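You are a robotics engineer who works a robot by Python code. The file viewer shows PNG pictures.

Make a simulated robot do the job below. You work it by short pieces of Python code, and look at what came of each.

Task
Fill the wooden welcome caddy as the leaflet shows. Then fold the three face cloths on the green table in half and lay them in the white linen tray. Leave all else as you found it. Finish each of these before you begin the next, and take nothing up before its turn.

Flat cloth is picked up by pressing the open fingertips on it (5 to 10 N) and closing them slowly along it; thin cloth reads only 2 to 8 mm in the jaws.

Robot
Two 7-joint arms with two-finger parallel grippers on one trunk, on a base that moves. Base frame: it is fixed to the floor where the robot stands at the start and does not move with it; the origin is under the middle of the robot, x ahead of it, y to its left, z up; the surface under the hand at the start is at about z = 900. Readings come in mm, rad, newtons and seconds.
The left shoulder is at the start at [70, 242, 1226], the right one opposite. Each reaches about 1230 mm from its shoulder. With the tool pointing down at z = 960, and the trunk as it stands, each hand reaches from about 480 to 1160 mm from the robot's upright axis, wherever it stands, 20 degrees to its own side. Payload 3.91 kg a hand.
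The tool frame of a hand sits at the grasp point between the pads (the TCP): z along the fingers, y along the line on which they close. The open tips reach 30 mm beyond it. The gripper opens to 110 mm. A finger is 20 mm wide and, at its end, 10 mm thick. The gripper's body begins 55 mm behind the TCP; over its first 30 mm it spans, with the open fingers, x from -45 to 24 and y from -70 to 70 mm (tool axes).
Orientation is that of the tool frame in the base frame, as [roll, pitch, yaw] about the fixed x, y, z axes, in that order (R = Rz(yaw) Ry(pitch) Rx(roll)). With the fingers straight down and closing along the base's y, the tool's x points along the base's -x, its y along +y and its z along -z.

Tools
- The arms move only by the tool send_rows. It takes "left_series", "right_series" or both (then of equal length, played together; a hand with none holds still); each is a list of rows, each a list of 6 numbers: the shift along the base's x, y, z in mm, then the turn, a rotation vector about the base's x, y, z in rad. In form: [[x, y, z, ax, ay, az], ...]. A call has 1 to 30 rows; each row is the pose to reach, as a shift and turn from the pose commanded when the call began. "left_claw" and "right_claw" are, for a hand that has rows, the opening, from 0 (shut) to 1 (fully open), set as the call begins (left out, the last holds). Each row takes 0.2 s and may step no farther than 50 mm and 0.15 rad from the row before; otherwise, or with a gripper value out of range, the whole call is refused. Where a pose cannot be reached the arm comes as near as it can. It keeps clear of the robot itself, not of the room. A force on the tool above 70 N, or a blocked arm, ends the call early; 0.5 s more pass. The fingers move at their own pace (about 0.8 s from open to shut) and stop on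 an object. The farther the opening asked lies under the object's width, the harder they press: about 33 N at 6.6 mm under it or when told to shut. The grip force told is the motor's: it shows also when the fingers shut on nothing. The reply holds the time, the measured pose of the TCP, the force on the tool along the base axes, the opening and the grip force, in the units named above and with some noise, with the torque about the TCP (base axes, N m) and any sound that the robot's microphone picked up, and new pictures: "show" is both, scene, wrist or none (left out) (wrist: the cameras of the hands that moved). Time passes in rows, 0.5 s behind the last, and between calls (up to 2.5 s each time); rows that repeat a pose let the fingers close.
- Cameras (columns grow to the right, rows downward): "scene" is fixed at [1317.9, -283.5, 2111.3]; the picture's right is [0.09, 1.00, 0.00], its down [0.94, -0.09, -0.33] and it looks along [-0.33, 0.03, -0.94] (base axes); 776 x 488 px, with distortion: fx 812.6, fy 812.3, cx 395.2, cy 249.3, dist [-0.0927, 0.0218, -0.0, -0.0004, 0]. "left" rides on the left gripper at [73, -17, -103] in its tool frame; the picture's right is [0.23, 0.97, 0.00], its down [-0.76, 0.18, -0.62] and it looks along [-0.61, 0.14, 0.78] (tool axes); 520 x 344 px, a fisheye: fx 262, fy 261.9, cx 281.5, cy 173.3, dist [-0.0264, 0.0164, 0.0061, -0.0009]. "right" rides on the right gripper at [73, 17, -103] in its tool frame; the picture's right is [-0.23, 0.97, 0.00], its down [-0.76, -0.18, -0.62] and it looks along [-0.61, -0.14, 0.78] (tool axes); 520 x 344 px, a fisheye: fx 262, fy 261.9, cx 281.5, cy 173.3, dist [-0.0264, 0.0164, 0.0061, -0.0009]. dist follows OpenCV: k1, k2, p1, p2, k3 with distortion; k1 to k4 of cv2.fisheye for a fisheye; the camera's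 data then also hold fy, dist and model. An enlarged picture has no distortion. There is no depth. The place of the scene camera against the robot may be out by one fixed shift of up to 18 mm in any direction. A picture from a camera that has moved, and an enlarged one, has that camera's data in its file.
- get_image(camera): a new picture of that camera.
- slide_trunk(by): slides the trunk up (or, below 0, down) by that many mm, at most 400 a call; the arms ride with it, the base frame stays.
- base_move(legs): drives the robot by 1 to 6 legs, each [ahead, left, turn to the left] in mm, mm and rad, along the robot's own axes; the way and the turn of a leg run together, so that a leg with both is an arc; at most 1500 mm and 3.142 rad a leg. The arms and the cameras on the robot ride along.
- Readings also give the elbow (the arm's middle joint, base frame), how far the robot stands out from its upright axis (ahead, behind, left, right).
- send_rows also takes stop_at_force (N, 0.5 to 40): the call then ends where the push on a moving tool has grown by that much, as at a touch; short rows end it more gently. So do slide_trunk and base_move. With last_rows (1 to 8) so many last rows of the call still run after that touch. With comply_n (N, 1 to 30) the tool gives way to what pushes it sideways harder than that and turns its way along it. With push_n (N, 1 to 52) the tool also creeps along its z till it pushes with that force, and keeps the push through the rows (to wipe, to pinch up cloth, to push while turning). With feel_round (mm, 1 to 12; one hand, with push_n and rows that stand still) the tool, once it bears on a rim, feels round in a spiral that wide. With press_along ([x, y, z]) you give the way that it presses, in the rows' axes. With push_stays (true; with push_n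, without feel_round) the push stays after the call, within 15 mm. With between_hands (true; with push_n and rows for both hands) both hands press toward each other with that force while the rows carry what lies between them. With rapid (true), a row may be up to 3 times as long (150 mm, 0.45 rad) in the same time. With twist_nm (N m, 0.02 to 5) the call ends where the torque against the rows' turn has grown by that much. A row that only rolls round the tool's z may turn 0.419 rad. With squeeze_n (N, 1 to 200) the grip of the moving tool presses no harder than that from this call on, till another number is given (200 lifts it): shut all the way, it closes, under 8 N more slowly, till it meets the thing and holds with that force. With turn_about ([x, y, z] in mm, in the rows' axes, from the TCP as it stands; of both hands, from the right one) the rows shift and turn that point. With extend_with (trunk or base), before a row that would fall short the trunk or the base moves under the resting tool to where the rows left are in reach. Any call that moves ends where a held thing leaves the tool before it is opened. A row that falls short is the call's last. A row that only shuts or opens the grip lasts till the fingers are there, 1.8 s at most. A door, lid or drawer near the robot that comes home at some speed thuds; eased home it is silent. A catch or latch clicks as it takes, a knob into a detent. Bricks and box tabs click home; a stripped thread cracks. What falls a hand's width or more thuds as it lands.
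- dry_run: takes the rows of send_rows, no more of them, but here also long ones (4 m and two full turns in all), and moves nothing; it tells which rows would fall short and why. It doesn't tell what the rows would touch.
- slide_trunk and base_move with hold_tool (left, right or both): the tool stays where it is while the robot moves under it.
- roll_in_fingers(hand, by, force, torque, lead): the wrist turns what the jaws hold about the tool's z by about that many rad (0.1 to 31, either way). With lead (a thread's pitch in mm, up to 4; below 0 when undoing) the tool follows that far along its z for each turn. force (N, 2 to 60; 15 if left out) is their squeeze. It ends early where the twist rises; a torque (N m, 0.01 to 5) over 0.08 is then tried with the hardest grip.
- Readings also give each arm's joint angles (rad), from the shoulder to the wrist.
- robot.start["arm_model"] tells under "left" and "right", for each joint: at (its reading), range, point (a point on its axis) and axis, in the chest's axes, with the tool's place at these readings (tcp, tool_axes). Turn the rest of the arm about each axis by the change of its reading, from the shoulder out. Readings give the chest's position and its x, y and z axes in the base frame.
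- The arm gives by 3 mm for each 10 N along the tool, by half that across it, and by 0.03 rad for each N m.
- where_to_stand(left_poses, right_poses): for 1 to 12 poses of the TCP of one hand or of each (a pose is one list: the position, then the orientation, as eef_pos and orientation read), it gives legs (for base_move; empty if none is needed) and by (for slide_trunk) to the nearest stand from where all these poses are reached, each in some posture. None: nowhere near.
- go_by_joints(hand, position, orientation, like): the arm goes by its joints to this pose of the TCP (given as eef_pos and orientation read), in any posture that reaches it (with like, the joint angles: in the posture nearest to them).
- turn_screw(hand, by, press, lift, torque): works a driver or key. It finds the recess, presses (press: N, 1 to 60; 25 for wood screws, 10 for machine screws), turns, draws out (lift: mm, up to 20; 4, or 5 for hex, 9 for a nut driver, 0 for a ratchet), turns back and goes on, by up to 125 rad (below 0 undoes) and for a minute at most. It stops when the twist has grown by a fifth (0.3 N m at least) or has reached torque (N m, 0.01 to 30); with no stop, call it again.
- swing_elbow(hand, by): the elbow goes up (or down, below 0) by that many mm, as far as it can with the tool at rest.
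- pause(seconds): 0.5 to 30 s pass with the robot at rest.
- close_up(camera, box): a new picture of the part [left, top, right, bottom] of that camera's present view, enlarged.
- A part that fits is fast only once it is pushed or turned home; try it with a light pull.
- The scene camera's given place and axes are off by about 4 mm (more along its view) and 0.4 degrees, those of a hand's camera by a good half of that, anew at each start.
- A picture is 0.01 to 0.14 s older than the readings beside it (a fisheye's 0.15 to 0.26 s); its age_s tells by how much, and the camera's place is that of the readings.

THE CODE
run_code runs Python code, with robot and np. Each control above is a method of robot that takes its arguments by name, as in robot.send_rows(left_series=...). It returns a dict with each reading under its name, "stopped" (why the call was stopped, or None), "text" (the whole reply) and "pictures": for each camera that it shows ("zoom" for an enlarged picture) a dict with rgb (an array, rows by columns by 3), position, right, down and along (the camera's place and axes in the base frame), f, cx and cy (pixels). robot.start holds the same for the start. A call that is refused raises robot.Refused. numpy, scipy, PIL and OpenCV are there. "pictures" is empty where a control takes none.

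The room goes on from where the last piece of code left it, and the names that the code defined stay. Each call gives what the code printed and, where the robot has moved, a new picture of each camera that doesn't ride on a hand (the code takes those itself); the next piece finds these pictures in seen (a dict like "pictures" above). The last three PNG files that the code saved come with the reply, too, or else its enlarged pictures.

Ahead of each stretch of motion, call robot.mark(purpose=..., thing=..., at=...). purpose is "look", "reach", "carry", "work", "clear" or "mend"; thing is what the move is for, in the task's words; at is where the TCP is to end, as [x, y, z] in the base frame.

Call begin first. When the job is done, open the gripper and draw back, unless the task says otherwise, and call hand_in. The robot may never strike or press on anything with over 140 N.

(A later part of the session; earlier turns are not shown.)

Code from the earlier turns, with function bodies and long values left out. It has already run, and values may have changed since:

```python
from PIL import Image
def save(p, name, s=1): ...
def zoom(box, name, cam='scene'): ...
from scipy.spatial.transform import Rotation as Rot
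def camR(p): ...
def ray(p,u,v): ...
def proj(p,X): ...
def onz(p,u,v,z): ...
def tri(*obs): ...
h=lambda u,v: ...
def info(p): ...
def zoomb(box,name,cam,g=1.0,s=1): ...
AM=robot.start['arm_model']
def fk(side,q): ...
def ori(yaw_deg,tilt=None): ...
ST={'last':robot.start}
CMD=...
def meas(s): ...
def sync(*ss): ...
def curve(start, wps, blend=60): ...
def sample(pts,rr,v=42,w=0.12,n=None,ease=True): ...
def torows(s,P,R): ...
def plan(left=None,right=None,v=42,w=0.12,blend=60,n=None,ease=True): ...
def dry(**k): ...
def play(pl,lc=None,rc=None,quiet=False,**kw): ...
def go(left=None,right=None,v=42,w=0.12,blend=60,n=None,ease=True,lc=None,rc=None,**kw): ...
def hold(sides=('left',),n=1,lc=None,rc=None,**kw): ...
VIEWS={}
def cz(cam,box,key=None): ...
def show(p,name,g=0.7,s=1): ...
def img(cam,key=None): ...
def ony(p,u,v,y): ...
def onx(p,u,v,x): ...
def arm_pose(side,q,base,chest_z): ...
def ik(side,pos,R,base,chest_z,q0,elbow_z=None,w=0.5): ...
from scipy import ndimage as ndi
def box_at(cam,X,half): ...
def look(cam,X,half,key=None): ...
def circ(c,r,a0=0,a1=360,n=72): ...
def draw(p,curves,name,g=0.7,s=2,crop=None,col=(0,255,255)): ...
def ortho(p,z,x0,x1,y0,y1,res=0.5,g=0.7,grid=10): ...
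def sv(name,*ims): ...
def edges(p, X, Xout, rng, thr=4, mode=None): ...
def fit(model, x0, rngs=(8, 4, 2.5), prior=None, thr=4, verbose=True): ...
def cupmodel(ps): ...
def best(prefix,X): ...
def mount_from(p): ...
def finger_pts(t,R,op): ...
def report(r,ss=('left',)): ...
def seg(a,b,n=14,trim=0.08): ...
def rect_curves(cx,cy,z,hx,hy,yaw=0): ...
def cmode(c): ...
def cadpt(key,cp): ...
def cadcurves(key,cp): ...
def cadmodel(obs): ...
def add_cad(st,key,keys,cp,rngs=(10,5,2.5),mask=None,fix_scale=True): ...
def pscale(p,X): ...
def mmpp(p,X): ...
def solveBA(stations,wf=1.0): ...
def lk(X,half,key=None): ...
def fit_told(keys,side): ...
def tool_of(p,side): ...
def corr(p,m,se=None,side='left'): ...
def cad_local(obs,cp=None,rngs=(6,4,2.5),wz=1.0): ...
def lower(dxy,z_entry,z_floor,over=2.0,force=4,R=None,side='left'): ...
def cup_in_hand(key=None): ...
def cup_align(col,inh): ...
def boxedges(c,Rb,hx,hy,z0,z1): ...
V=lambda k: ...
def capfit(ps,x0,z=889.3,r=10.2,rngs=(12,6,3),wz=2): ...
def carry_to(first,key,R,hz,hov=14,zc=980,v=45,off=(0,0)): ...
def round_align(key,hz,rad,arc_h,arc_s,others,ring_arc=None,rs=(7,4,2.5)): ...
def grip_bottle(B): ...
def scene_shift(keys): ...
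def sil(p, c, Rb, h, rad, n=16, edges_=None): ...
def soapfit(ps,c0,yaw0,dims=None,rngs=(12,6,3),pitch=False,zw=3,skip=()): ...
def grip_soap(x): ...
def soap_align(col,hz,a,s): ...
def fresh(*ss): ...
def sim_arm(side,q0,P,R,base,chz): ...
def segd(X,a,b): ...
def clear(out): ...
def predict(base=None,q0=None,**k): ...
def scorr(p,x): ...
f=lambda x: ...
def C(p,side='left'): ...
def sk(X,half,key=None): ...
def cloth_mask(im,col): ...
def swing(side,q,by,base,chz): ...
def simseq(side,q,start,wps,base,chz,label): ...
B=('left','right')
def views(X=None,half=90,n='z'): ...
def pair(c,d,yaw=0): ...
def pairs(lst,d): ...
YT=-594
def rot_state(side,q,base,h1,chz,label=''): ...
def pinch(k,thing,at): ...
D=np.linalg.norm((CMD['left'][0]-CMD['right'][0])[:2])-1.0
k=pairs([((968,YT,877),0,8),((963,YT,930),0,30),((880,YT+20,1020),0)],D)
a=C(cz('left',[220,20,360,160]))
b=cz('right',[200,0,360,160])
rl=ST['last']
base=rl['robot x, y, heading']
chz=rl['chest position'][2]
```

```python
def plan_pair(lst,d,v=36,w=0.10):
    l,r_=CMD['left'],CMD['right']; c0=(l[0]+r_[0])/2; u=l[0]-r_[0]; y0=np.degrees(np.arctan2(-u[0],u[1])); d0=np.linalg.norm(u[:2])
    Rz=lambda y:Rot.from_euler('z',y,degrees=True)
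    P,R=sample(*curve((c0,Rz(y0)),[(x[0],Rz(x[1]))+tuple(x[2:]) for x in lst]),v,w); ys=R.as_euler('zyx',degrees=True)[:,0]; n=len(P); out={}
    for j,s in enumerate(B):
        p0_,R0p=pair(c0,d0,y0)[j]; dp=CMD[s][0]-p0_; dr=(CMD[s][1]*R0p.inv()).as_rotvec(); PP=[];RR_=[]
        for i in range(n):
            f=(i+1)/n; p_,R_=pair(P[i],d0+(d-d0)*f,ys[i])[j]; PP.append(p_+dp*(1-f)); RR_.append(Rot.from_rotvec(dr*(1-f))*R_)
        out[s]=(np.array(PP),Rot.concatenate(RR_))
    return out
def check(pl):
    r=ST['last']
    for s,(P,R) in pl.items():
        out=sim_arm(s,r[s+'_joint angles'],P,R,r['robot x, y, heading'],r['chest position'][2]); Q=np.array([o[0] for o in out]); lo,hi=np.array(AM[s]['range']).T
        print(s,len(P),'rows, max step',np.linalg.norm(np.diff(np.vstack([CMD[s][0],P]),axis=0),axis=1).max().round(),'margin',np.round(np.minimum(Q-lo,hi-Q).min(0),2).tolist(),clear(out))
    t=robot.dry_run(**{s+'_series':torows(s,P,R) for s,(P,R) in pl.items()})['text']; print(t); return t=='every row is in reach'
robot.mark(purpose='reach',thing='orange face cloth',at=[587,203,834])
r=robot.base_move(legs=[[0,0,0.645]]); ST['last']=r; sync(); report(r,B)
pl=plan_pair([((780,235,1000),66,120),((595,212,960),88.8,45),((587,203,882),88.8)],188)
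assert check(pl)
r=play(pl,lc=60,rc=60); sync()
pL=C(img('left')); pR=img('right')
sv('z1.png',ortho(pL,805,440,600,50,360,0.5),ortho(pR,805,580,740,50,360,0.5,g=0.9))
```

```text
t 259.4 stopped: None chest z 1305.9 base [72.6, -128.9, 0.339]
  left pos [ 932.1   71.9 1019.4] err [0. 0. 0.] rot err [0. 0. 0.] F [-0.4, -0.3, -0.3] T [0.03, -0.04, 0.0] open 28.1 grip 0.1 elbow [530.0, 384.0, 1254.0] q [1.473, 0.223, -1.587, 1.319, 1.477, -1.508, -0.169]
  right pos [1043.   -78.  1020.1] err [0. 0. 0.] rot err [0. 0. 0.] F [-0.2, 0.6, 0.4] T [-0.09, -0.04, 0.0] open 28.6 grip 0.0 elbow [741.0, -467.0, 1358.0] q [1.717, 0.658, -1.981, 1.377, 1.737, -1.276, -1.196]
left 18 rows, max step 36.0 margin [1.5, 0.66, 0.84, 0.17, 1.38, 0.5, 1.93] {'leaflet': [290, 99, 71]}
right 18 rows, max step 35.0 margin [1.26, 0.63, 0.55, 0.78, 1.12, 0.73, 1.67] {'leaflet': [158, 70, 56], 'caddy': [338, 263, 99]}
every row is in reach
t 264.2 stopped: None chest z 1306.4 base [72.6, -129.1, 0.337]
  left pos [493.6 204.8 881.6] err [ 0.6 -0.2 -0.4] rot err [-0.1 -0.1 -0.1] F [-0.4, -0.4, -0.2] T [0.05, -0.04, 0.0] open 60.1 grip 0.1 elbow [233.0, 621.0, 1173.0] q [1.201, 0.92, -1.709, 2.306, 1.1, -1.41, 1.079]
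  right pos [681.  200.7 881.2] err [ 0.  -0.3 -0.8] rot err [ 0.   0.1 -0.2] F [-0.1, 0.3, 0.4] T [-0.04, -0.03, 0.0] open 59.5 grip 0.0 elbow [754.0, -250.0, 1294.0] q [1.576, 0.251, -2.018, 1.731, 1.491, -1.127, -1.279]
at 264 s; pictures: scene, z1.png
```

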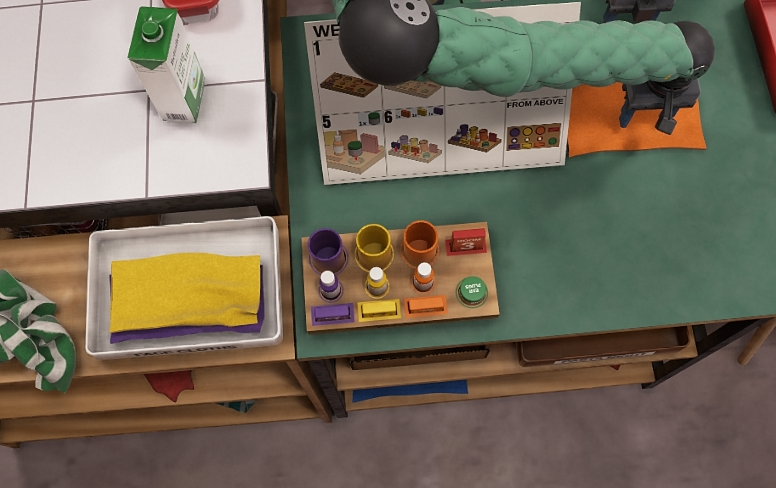

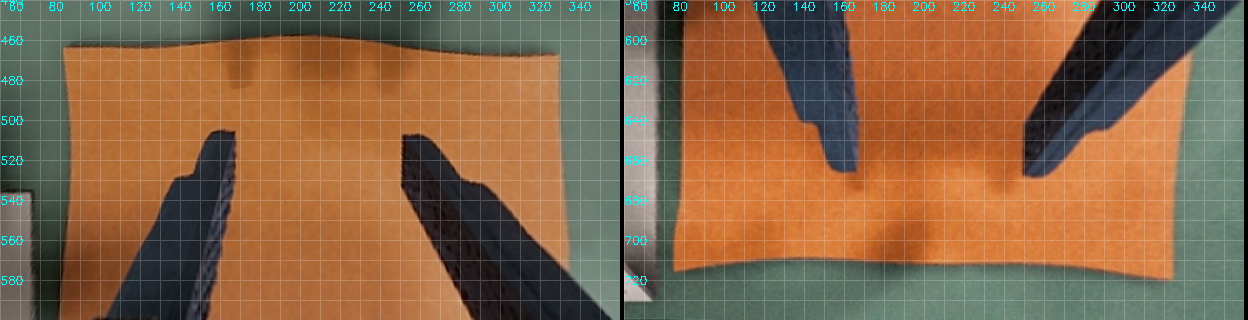

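```python
r=pinch(pairs([((585,204.3,837.5),88.3)],188),'orange face cloth',[585,204,833])
D=np.linalg.norm((CMD['left'][0]-CMD['right'][0])[:2])-0.7
pl=plan_pair([((590,208,965),88.3,45),((660,245,1045),82,80),((830,230,1084),30)],D,v=27,w=0.09)
assert check(pl)
r=play(pl); sync()
views([830,200,1000],100)
a=cz('left',[180,40,400,260]); b=cz('right',[170,40,390,260]); sv('z3.png',draw(a,[],None,s=1.5),draw(b,[],None,g=0.8,s=1.5))
```

```text
t 266.6 stopped: None chest z 1306.5 base [72.6, -129.1, 0.337]
  left pos [490.4 206.8 833.6] err [ 0.2  0.4 -4. ] rot err [ 0.1 -0.   0. ] F [-1.7, 0.2, 6.7] T [0.09, 0.01, 0.01] open 60.1 grip 0.2 elbow [232.0, 616.0, 1154.0] q [1.154, 0.906, -1.754, 2.253, 1.028, -1.358, 1.065]
  right pos [679.1 201.4 833.7] err [ 0.5  0.5 -4. ] rot err [-0.  -0.1 -0. ] F [-0.8, -1.2, 6.3] T [-0.14, 0.04, 0.01] open 59.5 grip 0.1 elbow [751.0, -239.0, 1265.0] q [1.524, 0.23, -2.051, 1.684, 1.45, -1.087, -1.279]
t 270.7 stopped: None chest z 1306.3 base [72.7, -129.1, 0.337]
  left pos [490.5 207.3 833.6] err [0.1 0.5 0. ] rot err [-0.1 -0.2 -0.3] F [0.6, 2.2, 6.6] T [0.17, -0.05, 0.02] open 4.8 grip 19.6 elbow [231.0, 616.0, 1154.0] q [1.152, 0.908, -1.752, 2.257, 1.025, -1.356, 1.061]
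  right pos [678.9 201.8 833.6] err [-0.2  0.4 -0.1] rot err [ 0.  -0.4 -0.1] F [0.9, 1.4, 6.6] T [0.0, -0.02, 0.0] open 4.3 grip 19.9 elbow [751.0, -239.0, 1265.0] q [1.524, 0.23, -2.049, 1.688, 1.44, -1.089, -1.269]
left 21 rows, max step 27.0 margin [1.45, 1.14, 0.82, 0.15, 1.33, 0.44, 1.95] {'leaflet': [444, 103, 74]}
right 21 rows, max step 26.0 margin [1.19, 0.62, 0.53, 0.77, 1.08, 0.69, 1.65] {'leaflet': [141, 53, 57]}
every row is in reach
t 275.7 stopped: None chest z 1305.4 base [72.7, -129.1, 0.337]
  left pos [ 783.1  310.9 1080.9] err [ 0.  -0.4 -3.1] rot err [0.1 0.1 0.1] F [-0.3, -0.6, -0.3] T [0.04, -0.06, 0.06] open 4.3 grip 18.4 elbow [353.0, 580.0, 1284.0] q [1.518, 0.719, -1.545, 1.717, 1.52, -1.566, -0.387]
  right pos [ 877.1  148.8 1080.8] err [ 0.2  0.1 -3.2] rot err [-0.   0.2  0. ] F [0.0, 0.9, -0.3] T [-0.09, 0.01, 0.08] open 4.3 grip 20.4 elbow [752.0, -330.0, 1402.0] q [1.784, 0.398, -1.927, 1.532, 1.778, -1.306, -0.682]
at 276 s; pictures: scene, z2.png, z1.png, z3.png
```

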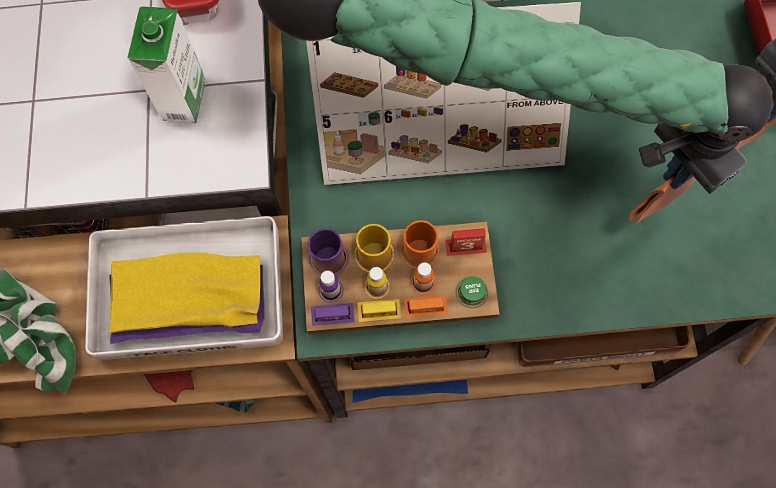

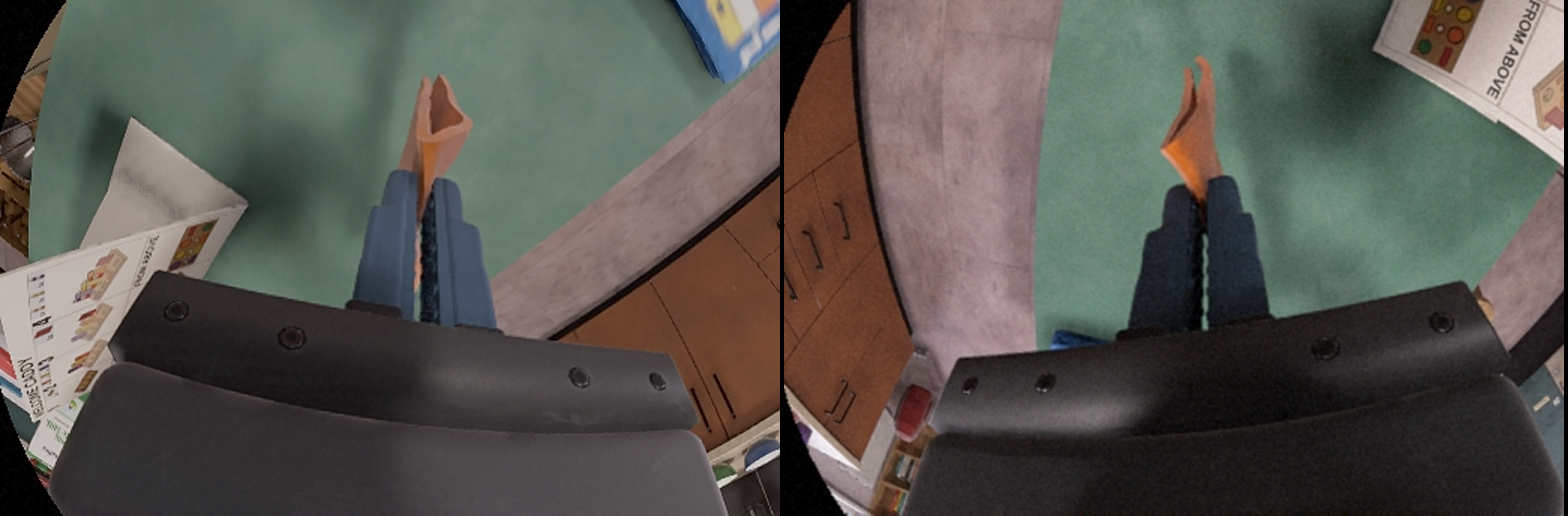

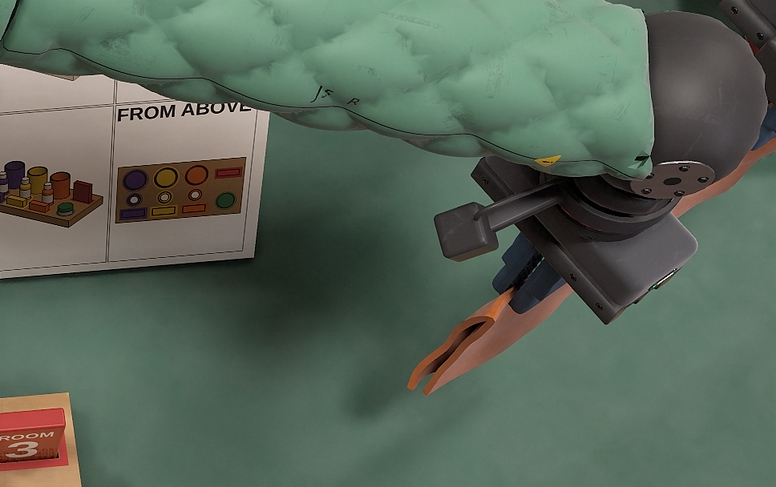

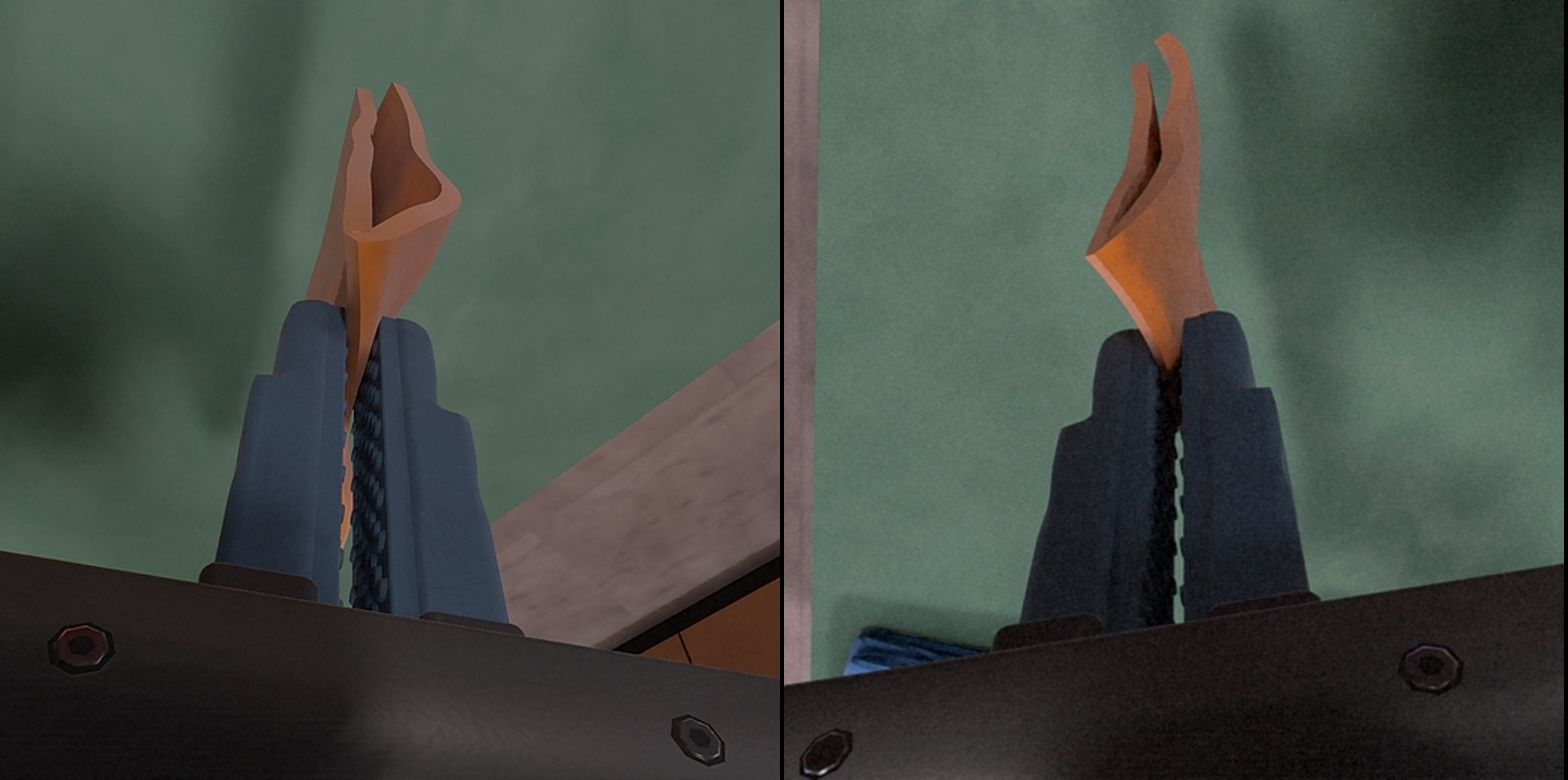

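```python
s=sk([900,YT,830],80); sv('z3.png',ortho(s,822,800,1005,-750,-440,0.4,g=0.9))
robot.mark(purpose='carry',thing='orange face cloth',at=[946,YT,870])
r=robot.base_move(legs=[[-2,0,-0.635]]); ST['last']=r; sync(); report(r,B); fresh('left'); sync('left'); 
dl=tool_of(img('left'),'left')[0]-CMD['left'][0]; print('settled by',dl)
for s_ in B: CMD[s_]=(CMD[s_][0]+dl,CMD[s_][1])
D=np.linalg.norm((CMD['left'][0]-CMD['right'][0])[:2]); print(D)
pl=plan_pair([((868,YT+25,1080),0,70),((838,YT,1025),0,25),((836,YT,984),0)],D,v=36)
assert check(pl)
r=play(pl); sync()
s=views([850,YT,900],95)
```

```text
t 278.2 stopped: None chest z 1305.4 base [70.8, -125.5, -0.299]
  left pos [ 901.6 -197.1 1080.6] err [0. 0. 0.] rot err [0. 0. 0.] F [-0.3, -0.4, -0.2] T [0.0, -0.03, 0.07] open 4.3 grip 18.8 elbow [716.0, 274.0, 1285.0] q [1.518, 0.721, -1.546, 1.721, 1.517, -1.566, -0.382]
  right pos [ 880.8 -383.7 1080.9] err [0. 0. 0.] rot err [0. 0. 0.] F [0.1, 0.8, 0.2] T [-0.05, 0.0, 0.08] open 4.3 grip 19.9 elbow [495.0, -695.0, 1402.0] q [1.784, 0.398, -1.927, 1.532, 1.778, -1.307, -0.682]
now left [ 901.1 -198.5 1080.8] rot off [ 0.1 -0.  -0. ]
settled by [-0.5 -1.4  0.2]
187.7556923238281
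left 12 rows, max step 35.0 margin [1.45, 0.6, 0.96, 0.81, 1.34, 0.44, 2.63] {'leaflet': [111, 168, 177], 'carton': [475, 142, 119], 'counter': [476, 225, 54]}
right 12 rows, max step 35.0 margin [1.19, 0.81, 0.57, 0.99, 1.08, 0.67, 1.81] {'carton': [223, 99, 120], 'counter': [360, 224, 54]}
every row is in reach
t 282.0 stopped: None chest z 1305.1 base [70.8, -125.4, -0.299]
  left pos [ 836.4 -500.   984. ] err [0.4 0.1 0. ] rot err [ 0.2 -0.1 -0.3] F [-0.6, -0.7, -0.3] T [0.04, -0.07, 0.0] open 4.3 grip 19.0 elbow [737.0, -2.0, 1230.0] q [1.431, 0.197, -1.599, 1.365, 1.436, -1.485, -0.105]
  right pos [ 836.  -688.1  982.9] err [ 0.  -0.2 -1.1] rot err [ 0.  -0.1  0.1] F [0.5, 0.9, -0.1] T [-0.06, 0.06, 0.0] open 4.3 grip 20.2 elbow [370.0, -825.0, 1343.0] q [1.695, 0.738, -2.0, 1.463, 1.695, -1.23, -1.183]
at 283 s; pictures: scene, z3.png, z2.png, z1.png
```

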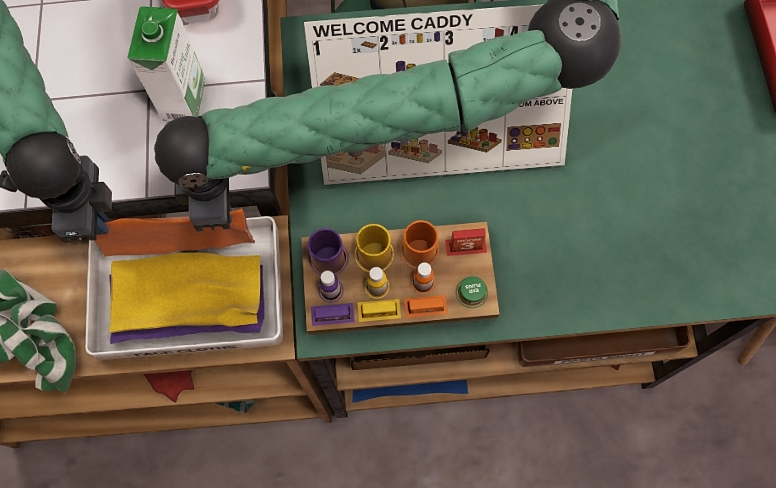

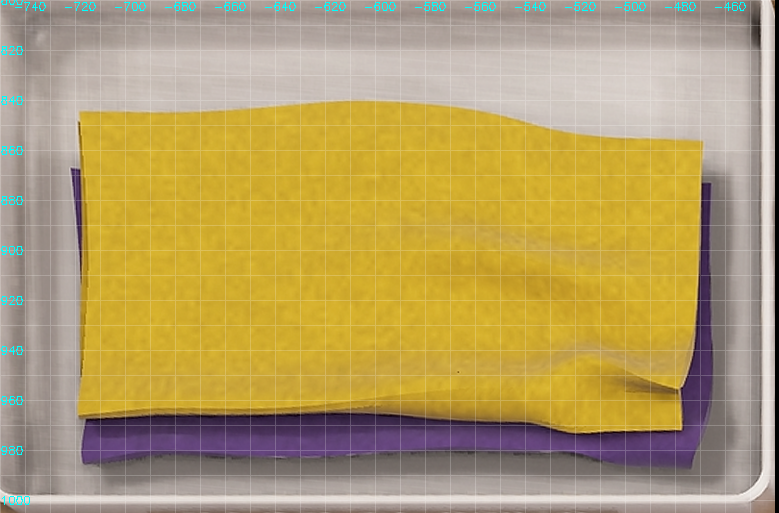

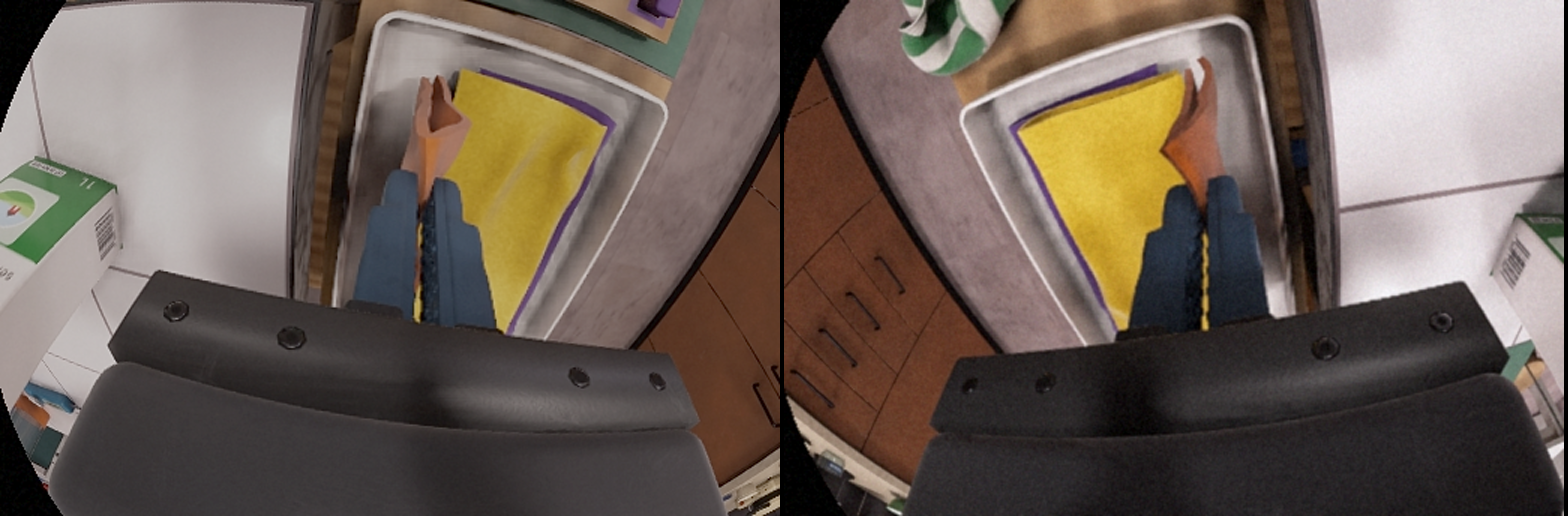

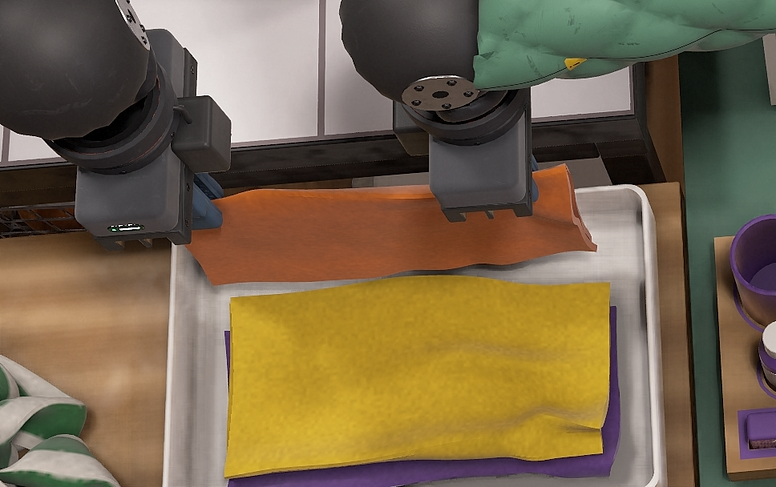

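```python
k=pairs([((832,YT,962),0,8),((840,YT,950),0,8),((891,YT,910),0,40),((944,YT,872),0)],D-0.5)
r=go(**k,v=15); sync()
s=views([900,YT,830],80)
a=C(cz('left',[130,0,400,270])); b=cz('right',[170,0,440,270]); sv('z3.png',draw(a,[],None,g=0.9,s=1.5),draw(b,[],None,g=1.0,s=1.5))
```

```text
t 286.4 stopped: None chest z 1305.7 base [70.9, -125.3, -0.299]
  left pos [ 944.5 -500.1  872.4] err [0.5 0.3 0.4] rot err [-0.2  0.1  0.2] F [-0.6, -0.4, -0.5] T [0.02, 0.0, -0.01] open 4.3 grip 18.4 elbow [715.0, -54.0, 1175.0] q [1.33, 0.094, -1.614, 0.963, 1.403, -1.368, -0.382]
  right pos [ 944.  -687.8  872.4] err [ 0.  -0.2  0.4] rot err [ 0.1 -0.  -0. ] F [0.2, 0.9, 0.6] T [-0.09, 0.09, 0.01] open 4.3 grip 20.1 elbow [468.0, -738.1, 1257.0] q [1.497, 0.497, -1.948, 1.012, 1.733, -1.178, -1.37]
at 286 s; pictures: scene, z2.png, z1.png, z3.png
```

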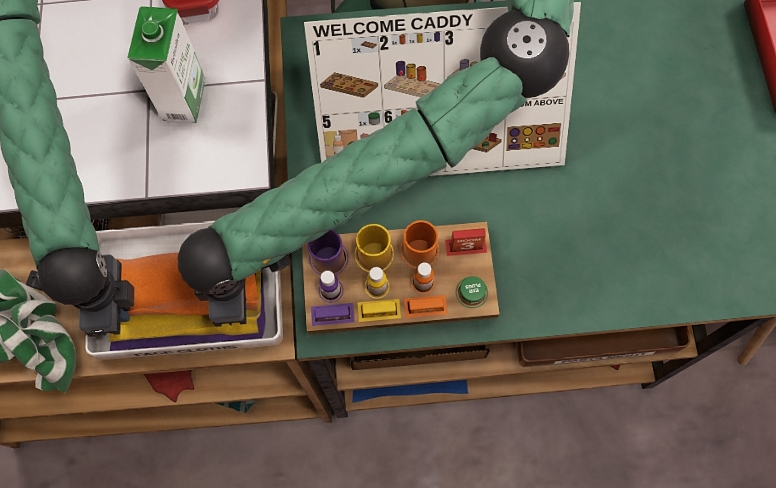

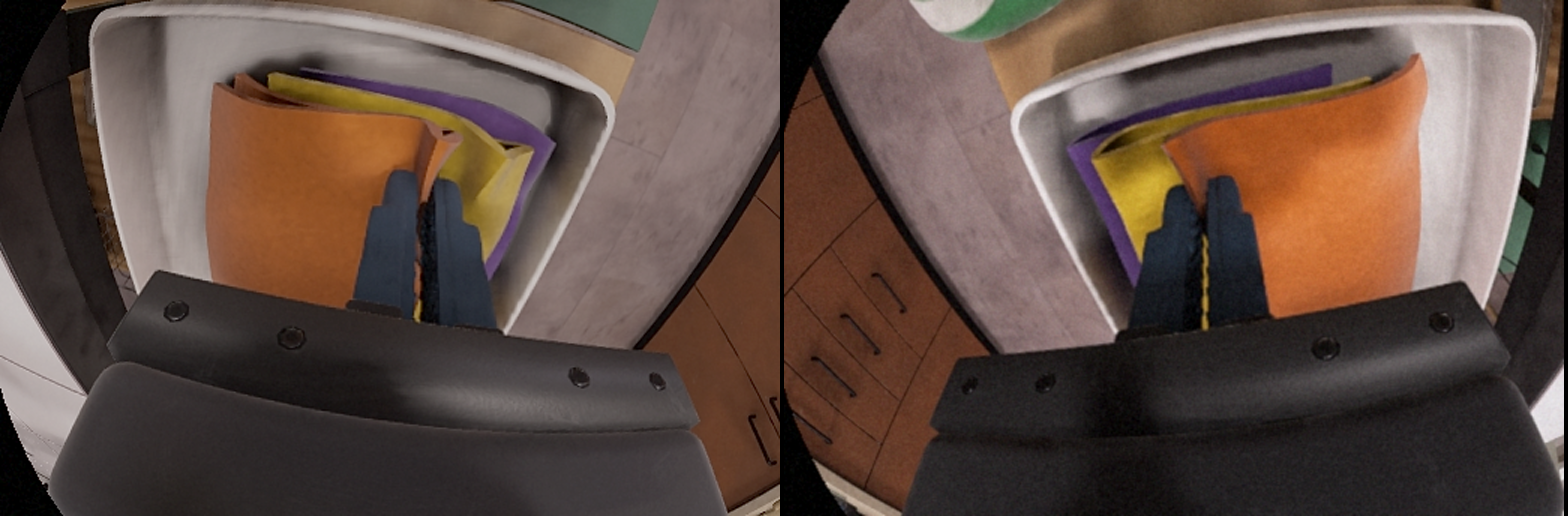

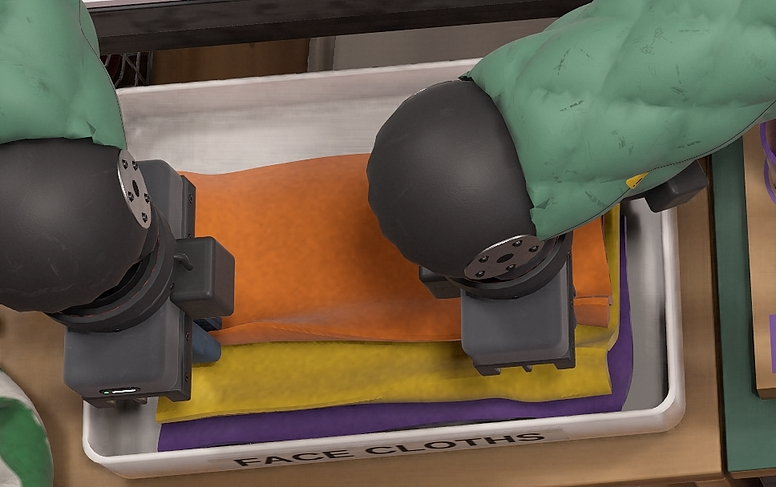

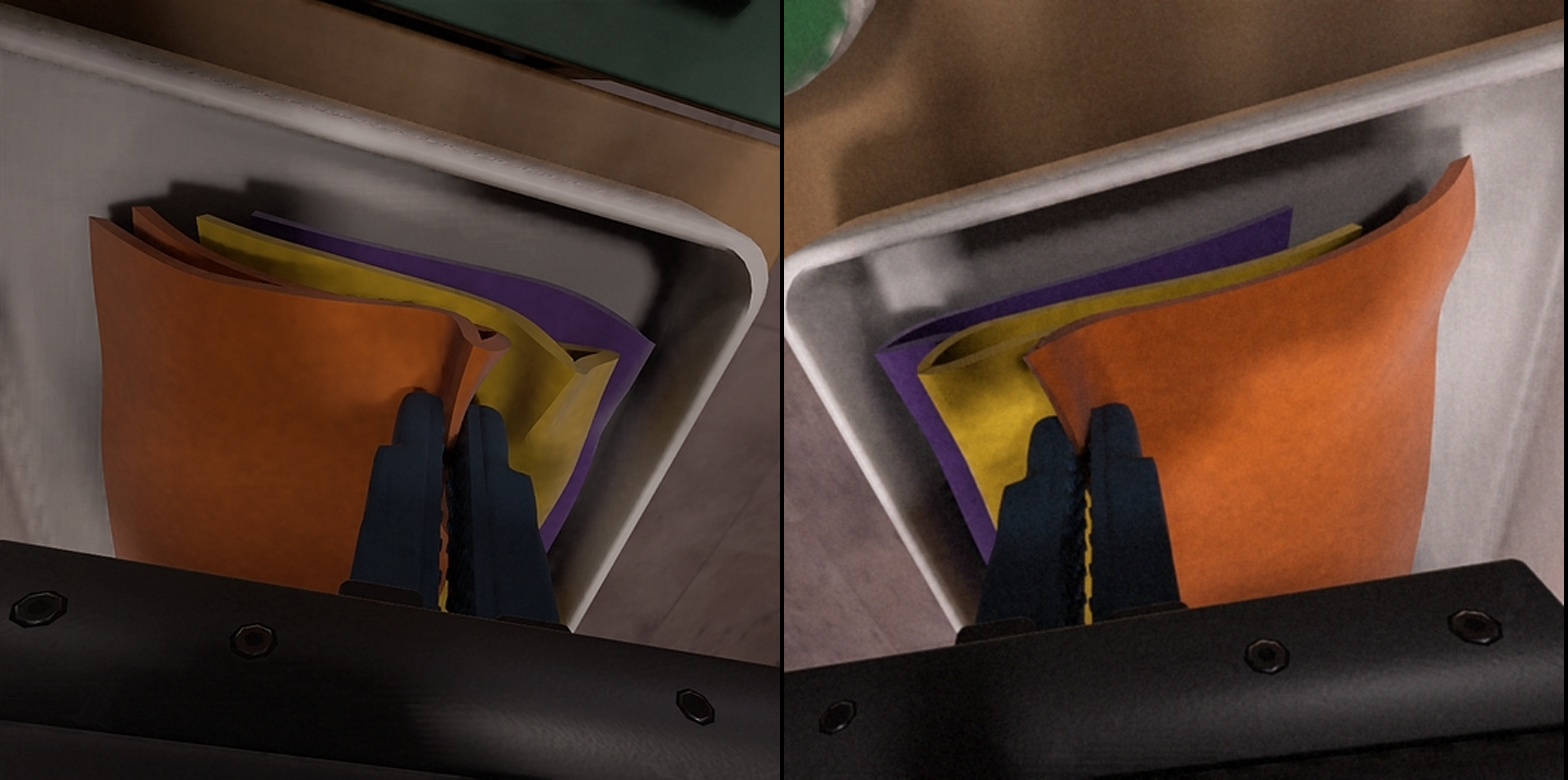

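```python
robot.mark(purpose='clear',thing='orange face cloth',at=[860,YT,1040])
k=pairs([((955,YT,875),0)],D-0.5)
r=go(**k,n=3,ease=False,lc=28,rc=28,quiet=True); sync()
k=pairs([((962,YT,889),0,8),((955,YT,945),0,30),((860,YT,1040),0)],D)
predict(**k)
r=go(**k,v=32); sync()
s=views([900,YT,830],80)
a=C(cz('left',[220,20,380,180])); b=cz('right',[180,0,360,180]); sv('z3.png',draw(a,[],None,g=0.9,s=1.5),draw(b,[],None,g=1.0,s=1.5))
```

```text
left end elbow [ 746.   -8. 1249.] q [1.47, 0.2, -1.55, 1.32, 1.48, -1.55, -0.15] limit margin [1.5, 0.48, 0.96, 0.87, 1.39, 0.46, 2.57] clear(upper,fore,hand) {'leaflet': [71, 119, 213], 'counter': [400, 184, 98], 'caddy': [243, 147, 74]}
right end elbow [ 390. -815. 1359.] q [1.73, 0.7, -1.97, 1.4, 1.75, -1.3, -1.22] limit margin [1.23, 0.85, 0.59, 0.9, 1.08, 0.7, 1.59] clear(upper,fore,hand) {'carton': [114, 55, 144], 'counter': [290, 176, 98]}
t 290.3 stopped: None chest z 1303.7 base [70.9, -125.3, -0.299]
  left pos [ 861.1 -499.6 1039.9] err [ 1.1  0.5 -0.1] rot err [ 0.4 -0.4  0.2] F [-0.4, -0.6, -0.4] T [0.09, -0.03, 0.0] open 28.4 grip 0.1 elbow [740.0, -5.0, 1262.0] q [1.492, 0.195, -1.574, 1.328, 1.484, -1.532, -0.136]
  right pos [ 860.8 -688.1 1039.6] err [ 0.8 -0.2 -0.4] rot err [ 0.1 -0.   0.1] F [0.6, 0.7, 0.5] T [-0.1, 0.09, 0.01] open 28.3 grip 0.0 elbow [381.0, -815.0, 1364.0] q [1.742, 0.71, -1.972, 1.41, 1.744, -1.302, -1.215]
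at 290 s; pictures: scene, z2.png, z1.png, z3.png
```

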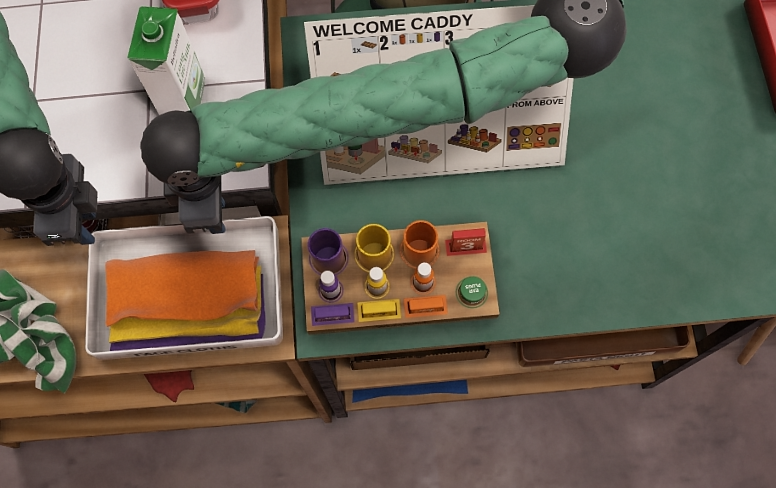

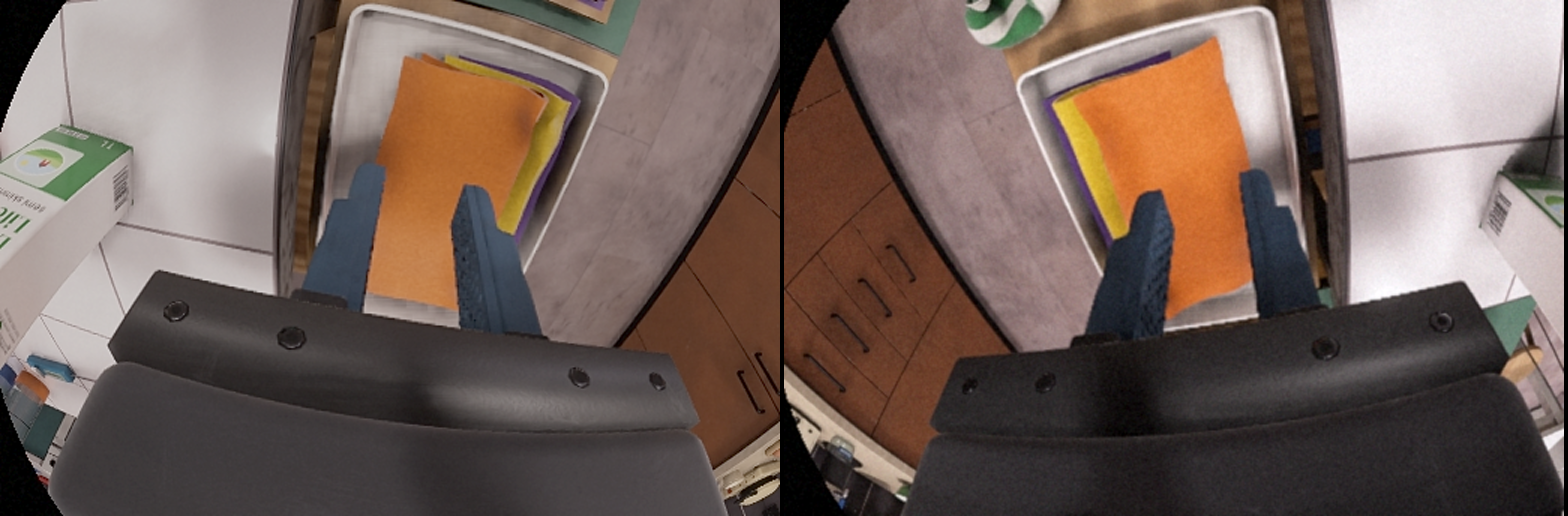

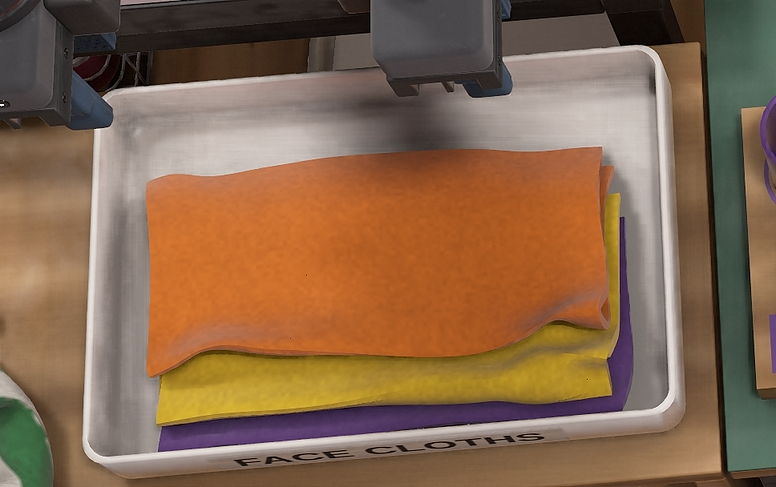

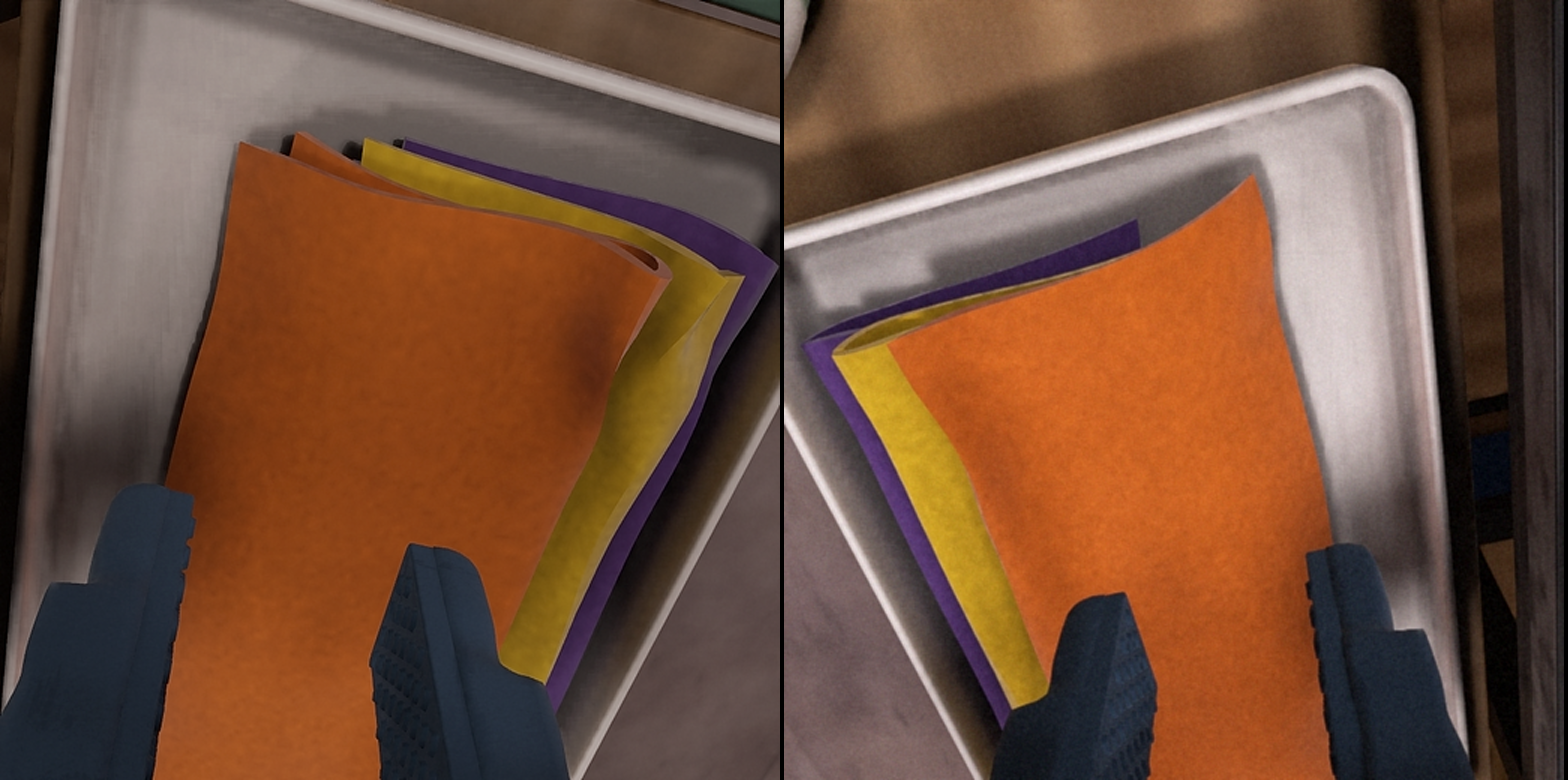

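```python
s=sk([900,YT,830],80); s1=sk([900,-500,830],45); s2=sk([900,-690,830],45)
A=lambda u,v:(a,u/1.5,v/1.5); Bb=lambda u,v:(b,(u-784)/1.5,v/1.5)
for n,o in {'or top BL':[(s,602,147),A(238,141)],'or low BL':[(s,613,166),A(299,131)],'yel top BL':[(s,620,194),A(364,138)],'pur top BL':[(s,625,217),A(405,137)],
 'or fold L':[(s,604,330),A(670,277)],'yel fold L':[(s,611,395),A(745,275)],'or top BR':[(s,147,182),Bb(1254,174)],'or fold R':[(s,149,376),Bb(890,345)],'yel fold R':[(s,157,424),Bb(833,355)],
 'ridge L':[(s,555,322),A(618,365)],'ridge R':[(s,205,347),Bb(965,465)]}.items(): print(n,tri(*o))
show(s1,'z1.png',0.9); show(s2,'z2.png',0.9)
a2=C(cz('left',[300,50,410,160])); b2=cz('right',[160,40,290,170]); sv('z3.png',draw(a2,[],None,g=0.7,s=1.5),draw(b2,[],None,g=0.9,s=1.5))
```

```text
or top BL (array([ 842.5, -478.2,  809.4]), [0.5, 0.5])
or low BL (array([ 857.8, -470.8,  819.5]), [0.6, 0.6])
yel top BL (array([ 874.9, -467.8,  820.7]), [0.2, 0.2])
pur top BL (array([ 886.3, -466.1,  814.1]), [0.5, 0.5])
or fold L (array([ 959.2, -475.6,  847.5]), [0.6, 0.6])
yel fold L (array([ 988.9, -475.3,  824. ]), [0.7, 0.7])
or top BR (array([ 843.6, -728.9,  818.7]), [0.2, 0.2])
or fold R (array([ 962.3, -714.2,  846.9]), [0.7, 0.7])
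yel fold R (array([ 985.8, -713.5,  835.4]), [0.3, 0.3])
ridge L (array([ 953.8, -499.7,  851.9]), [0.2, 0.2])
ridge R (array([ 951.5, -679.4,  860.2]), [2.7, 2.7])
at 290 s; pictures: z1.png, z2.png, z3.png
```

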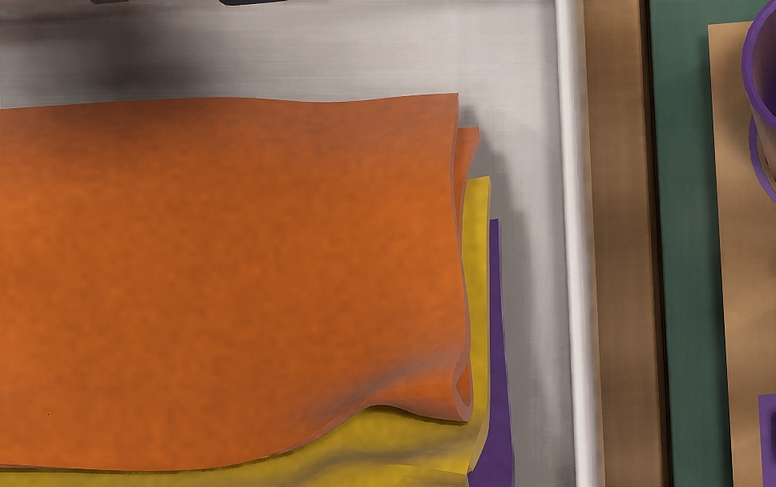

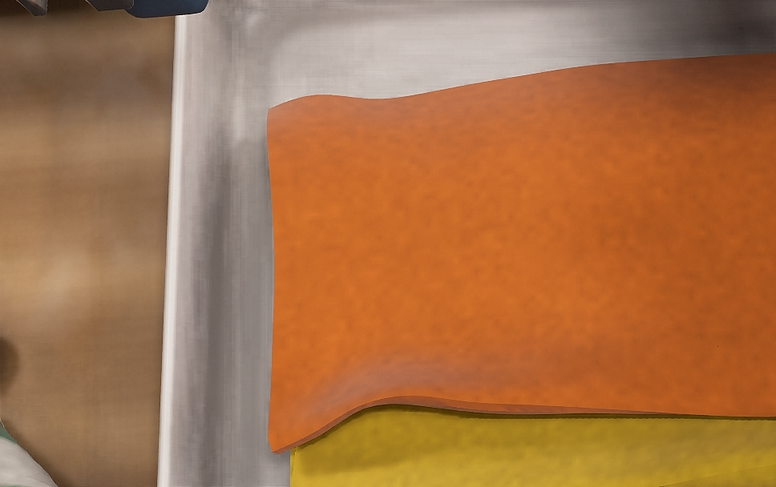

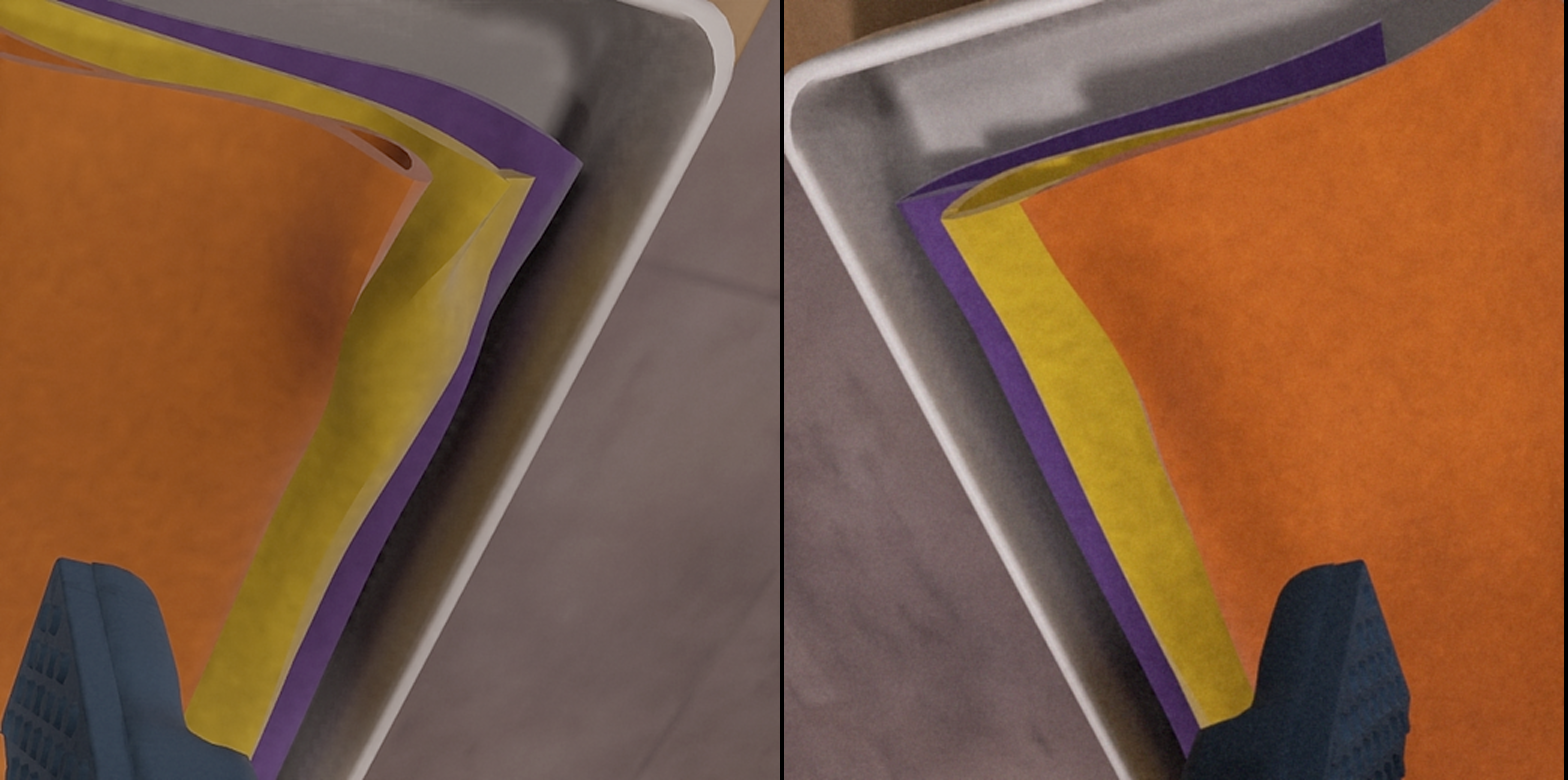

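```python
k=pairs([((820,YT+5,1130),0,50),((730,YT+30,1190),0)],D+20)
predict(**k); assert dry(**k)
robot.mark(purpose='clear',thing='face cloths',at=[730,YT+30,1190])
r=go(**k,v=36,lc=110,rc=110); sync()
a=lk([860,-560,820],45); b=look('right',[860,-640,820],45); sv('z3.png',draw(a,[],None,g=0.8,s=1.5),draw(b,[],None,g=1.0,s=1.5))
show(cz('scene',[70,190,520,390]),'z1.png',0.9)
Sf=img('scene'); d=np.abs(ndi.gaussian_filter(Sf['rgb'].astype(float),(1,1,0))-ndi.gaussian_filter(VIEWS['S1']['rgb'].astype(float),(1,1,0))).max(2)
Image.fromarray(np.clip(d*4,0,255).astype(np.uint8)).save('z2.png')
```

```text
left end elbow [ 754.   41. 1329.] q [1.62, 0.29, -1.47, 1.68, 1.63, -1.68, 0.13] limit margin [1.35, 0.6, 1.0, 0.83, 1.23, 0.33, 2.87] clear(upper,fore,hand) {'carton': [486, 188, 75]}
right end elbow [ 272. -868. 1425.] q [1.96, 0.92, -1.94, 1.77, 1.79, -1.47, -1.08] limit margin [1.0, 1.12, 0.6, 0.75, 1.07, 0.54, 1.78] clear(upper,fore,hand) {'carton': [277, 147, 62]}
dry 7 rows: every row is in reach
t 293.3 stopped: None chest z 1306.3 base [70.8, -125.3, -0.299]
  left pos [ 729.6 -459.6 1190. ] err [-0.4  0.5  0. ] rot err [-0.2  0.3 -0.3] F [-0.6, -0.2, -0.2] T [0.04, -0.07, -0.01] open 110.0 grip 0.0 elbow [748.0, 46.0, 1333.0] q [1.613, 0.29, -1.468, 1.695, 1.618, -1.67, 0.131]
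  right pos [ 730.2 -667.7 1190.3] err [0.2 0.2 0.3] rot err [-0.1 -0.  -0.4] F [0.3, 0.4, 0.2] T [-0.07, 0.04, 0.0] open 109.8 grip 0.1 elbow [264.0, -868.0, 1429.0] q [1.96, 0.925, -1.936, 1.777, 1.777, -1.475, -1.059]
at 293 s; pictures: scene, z3.png, z1.png, z2.png
```

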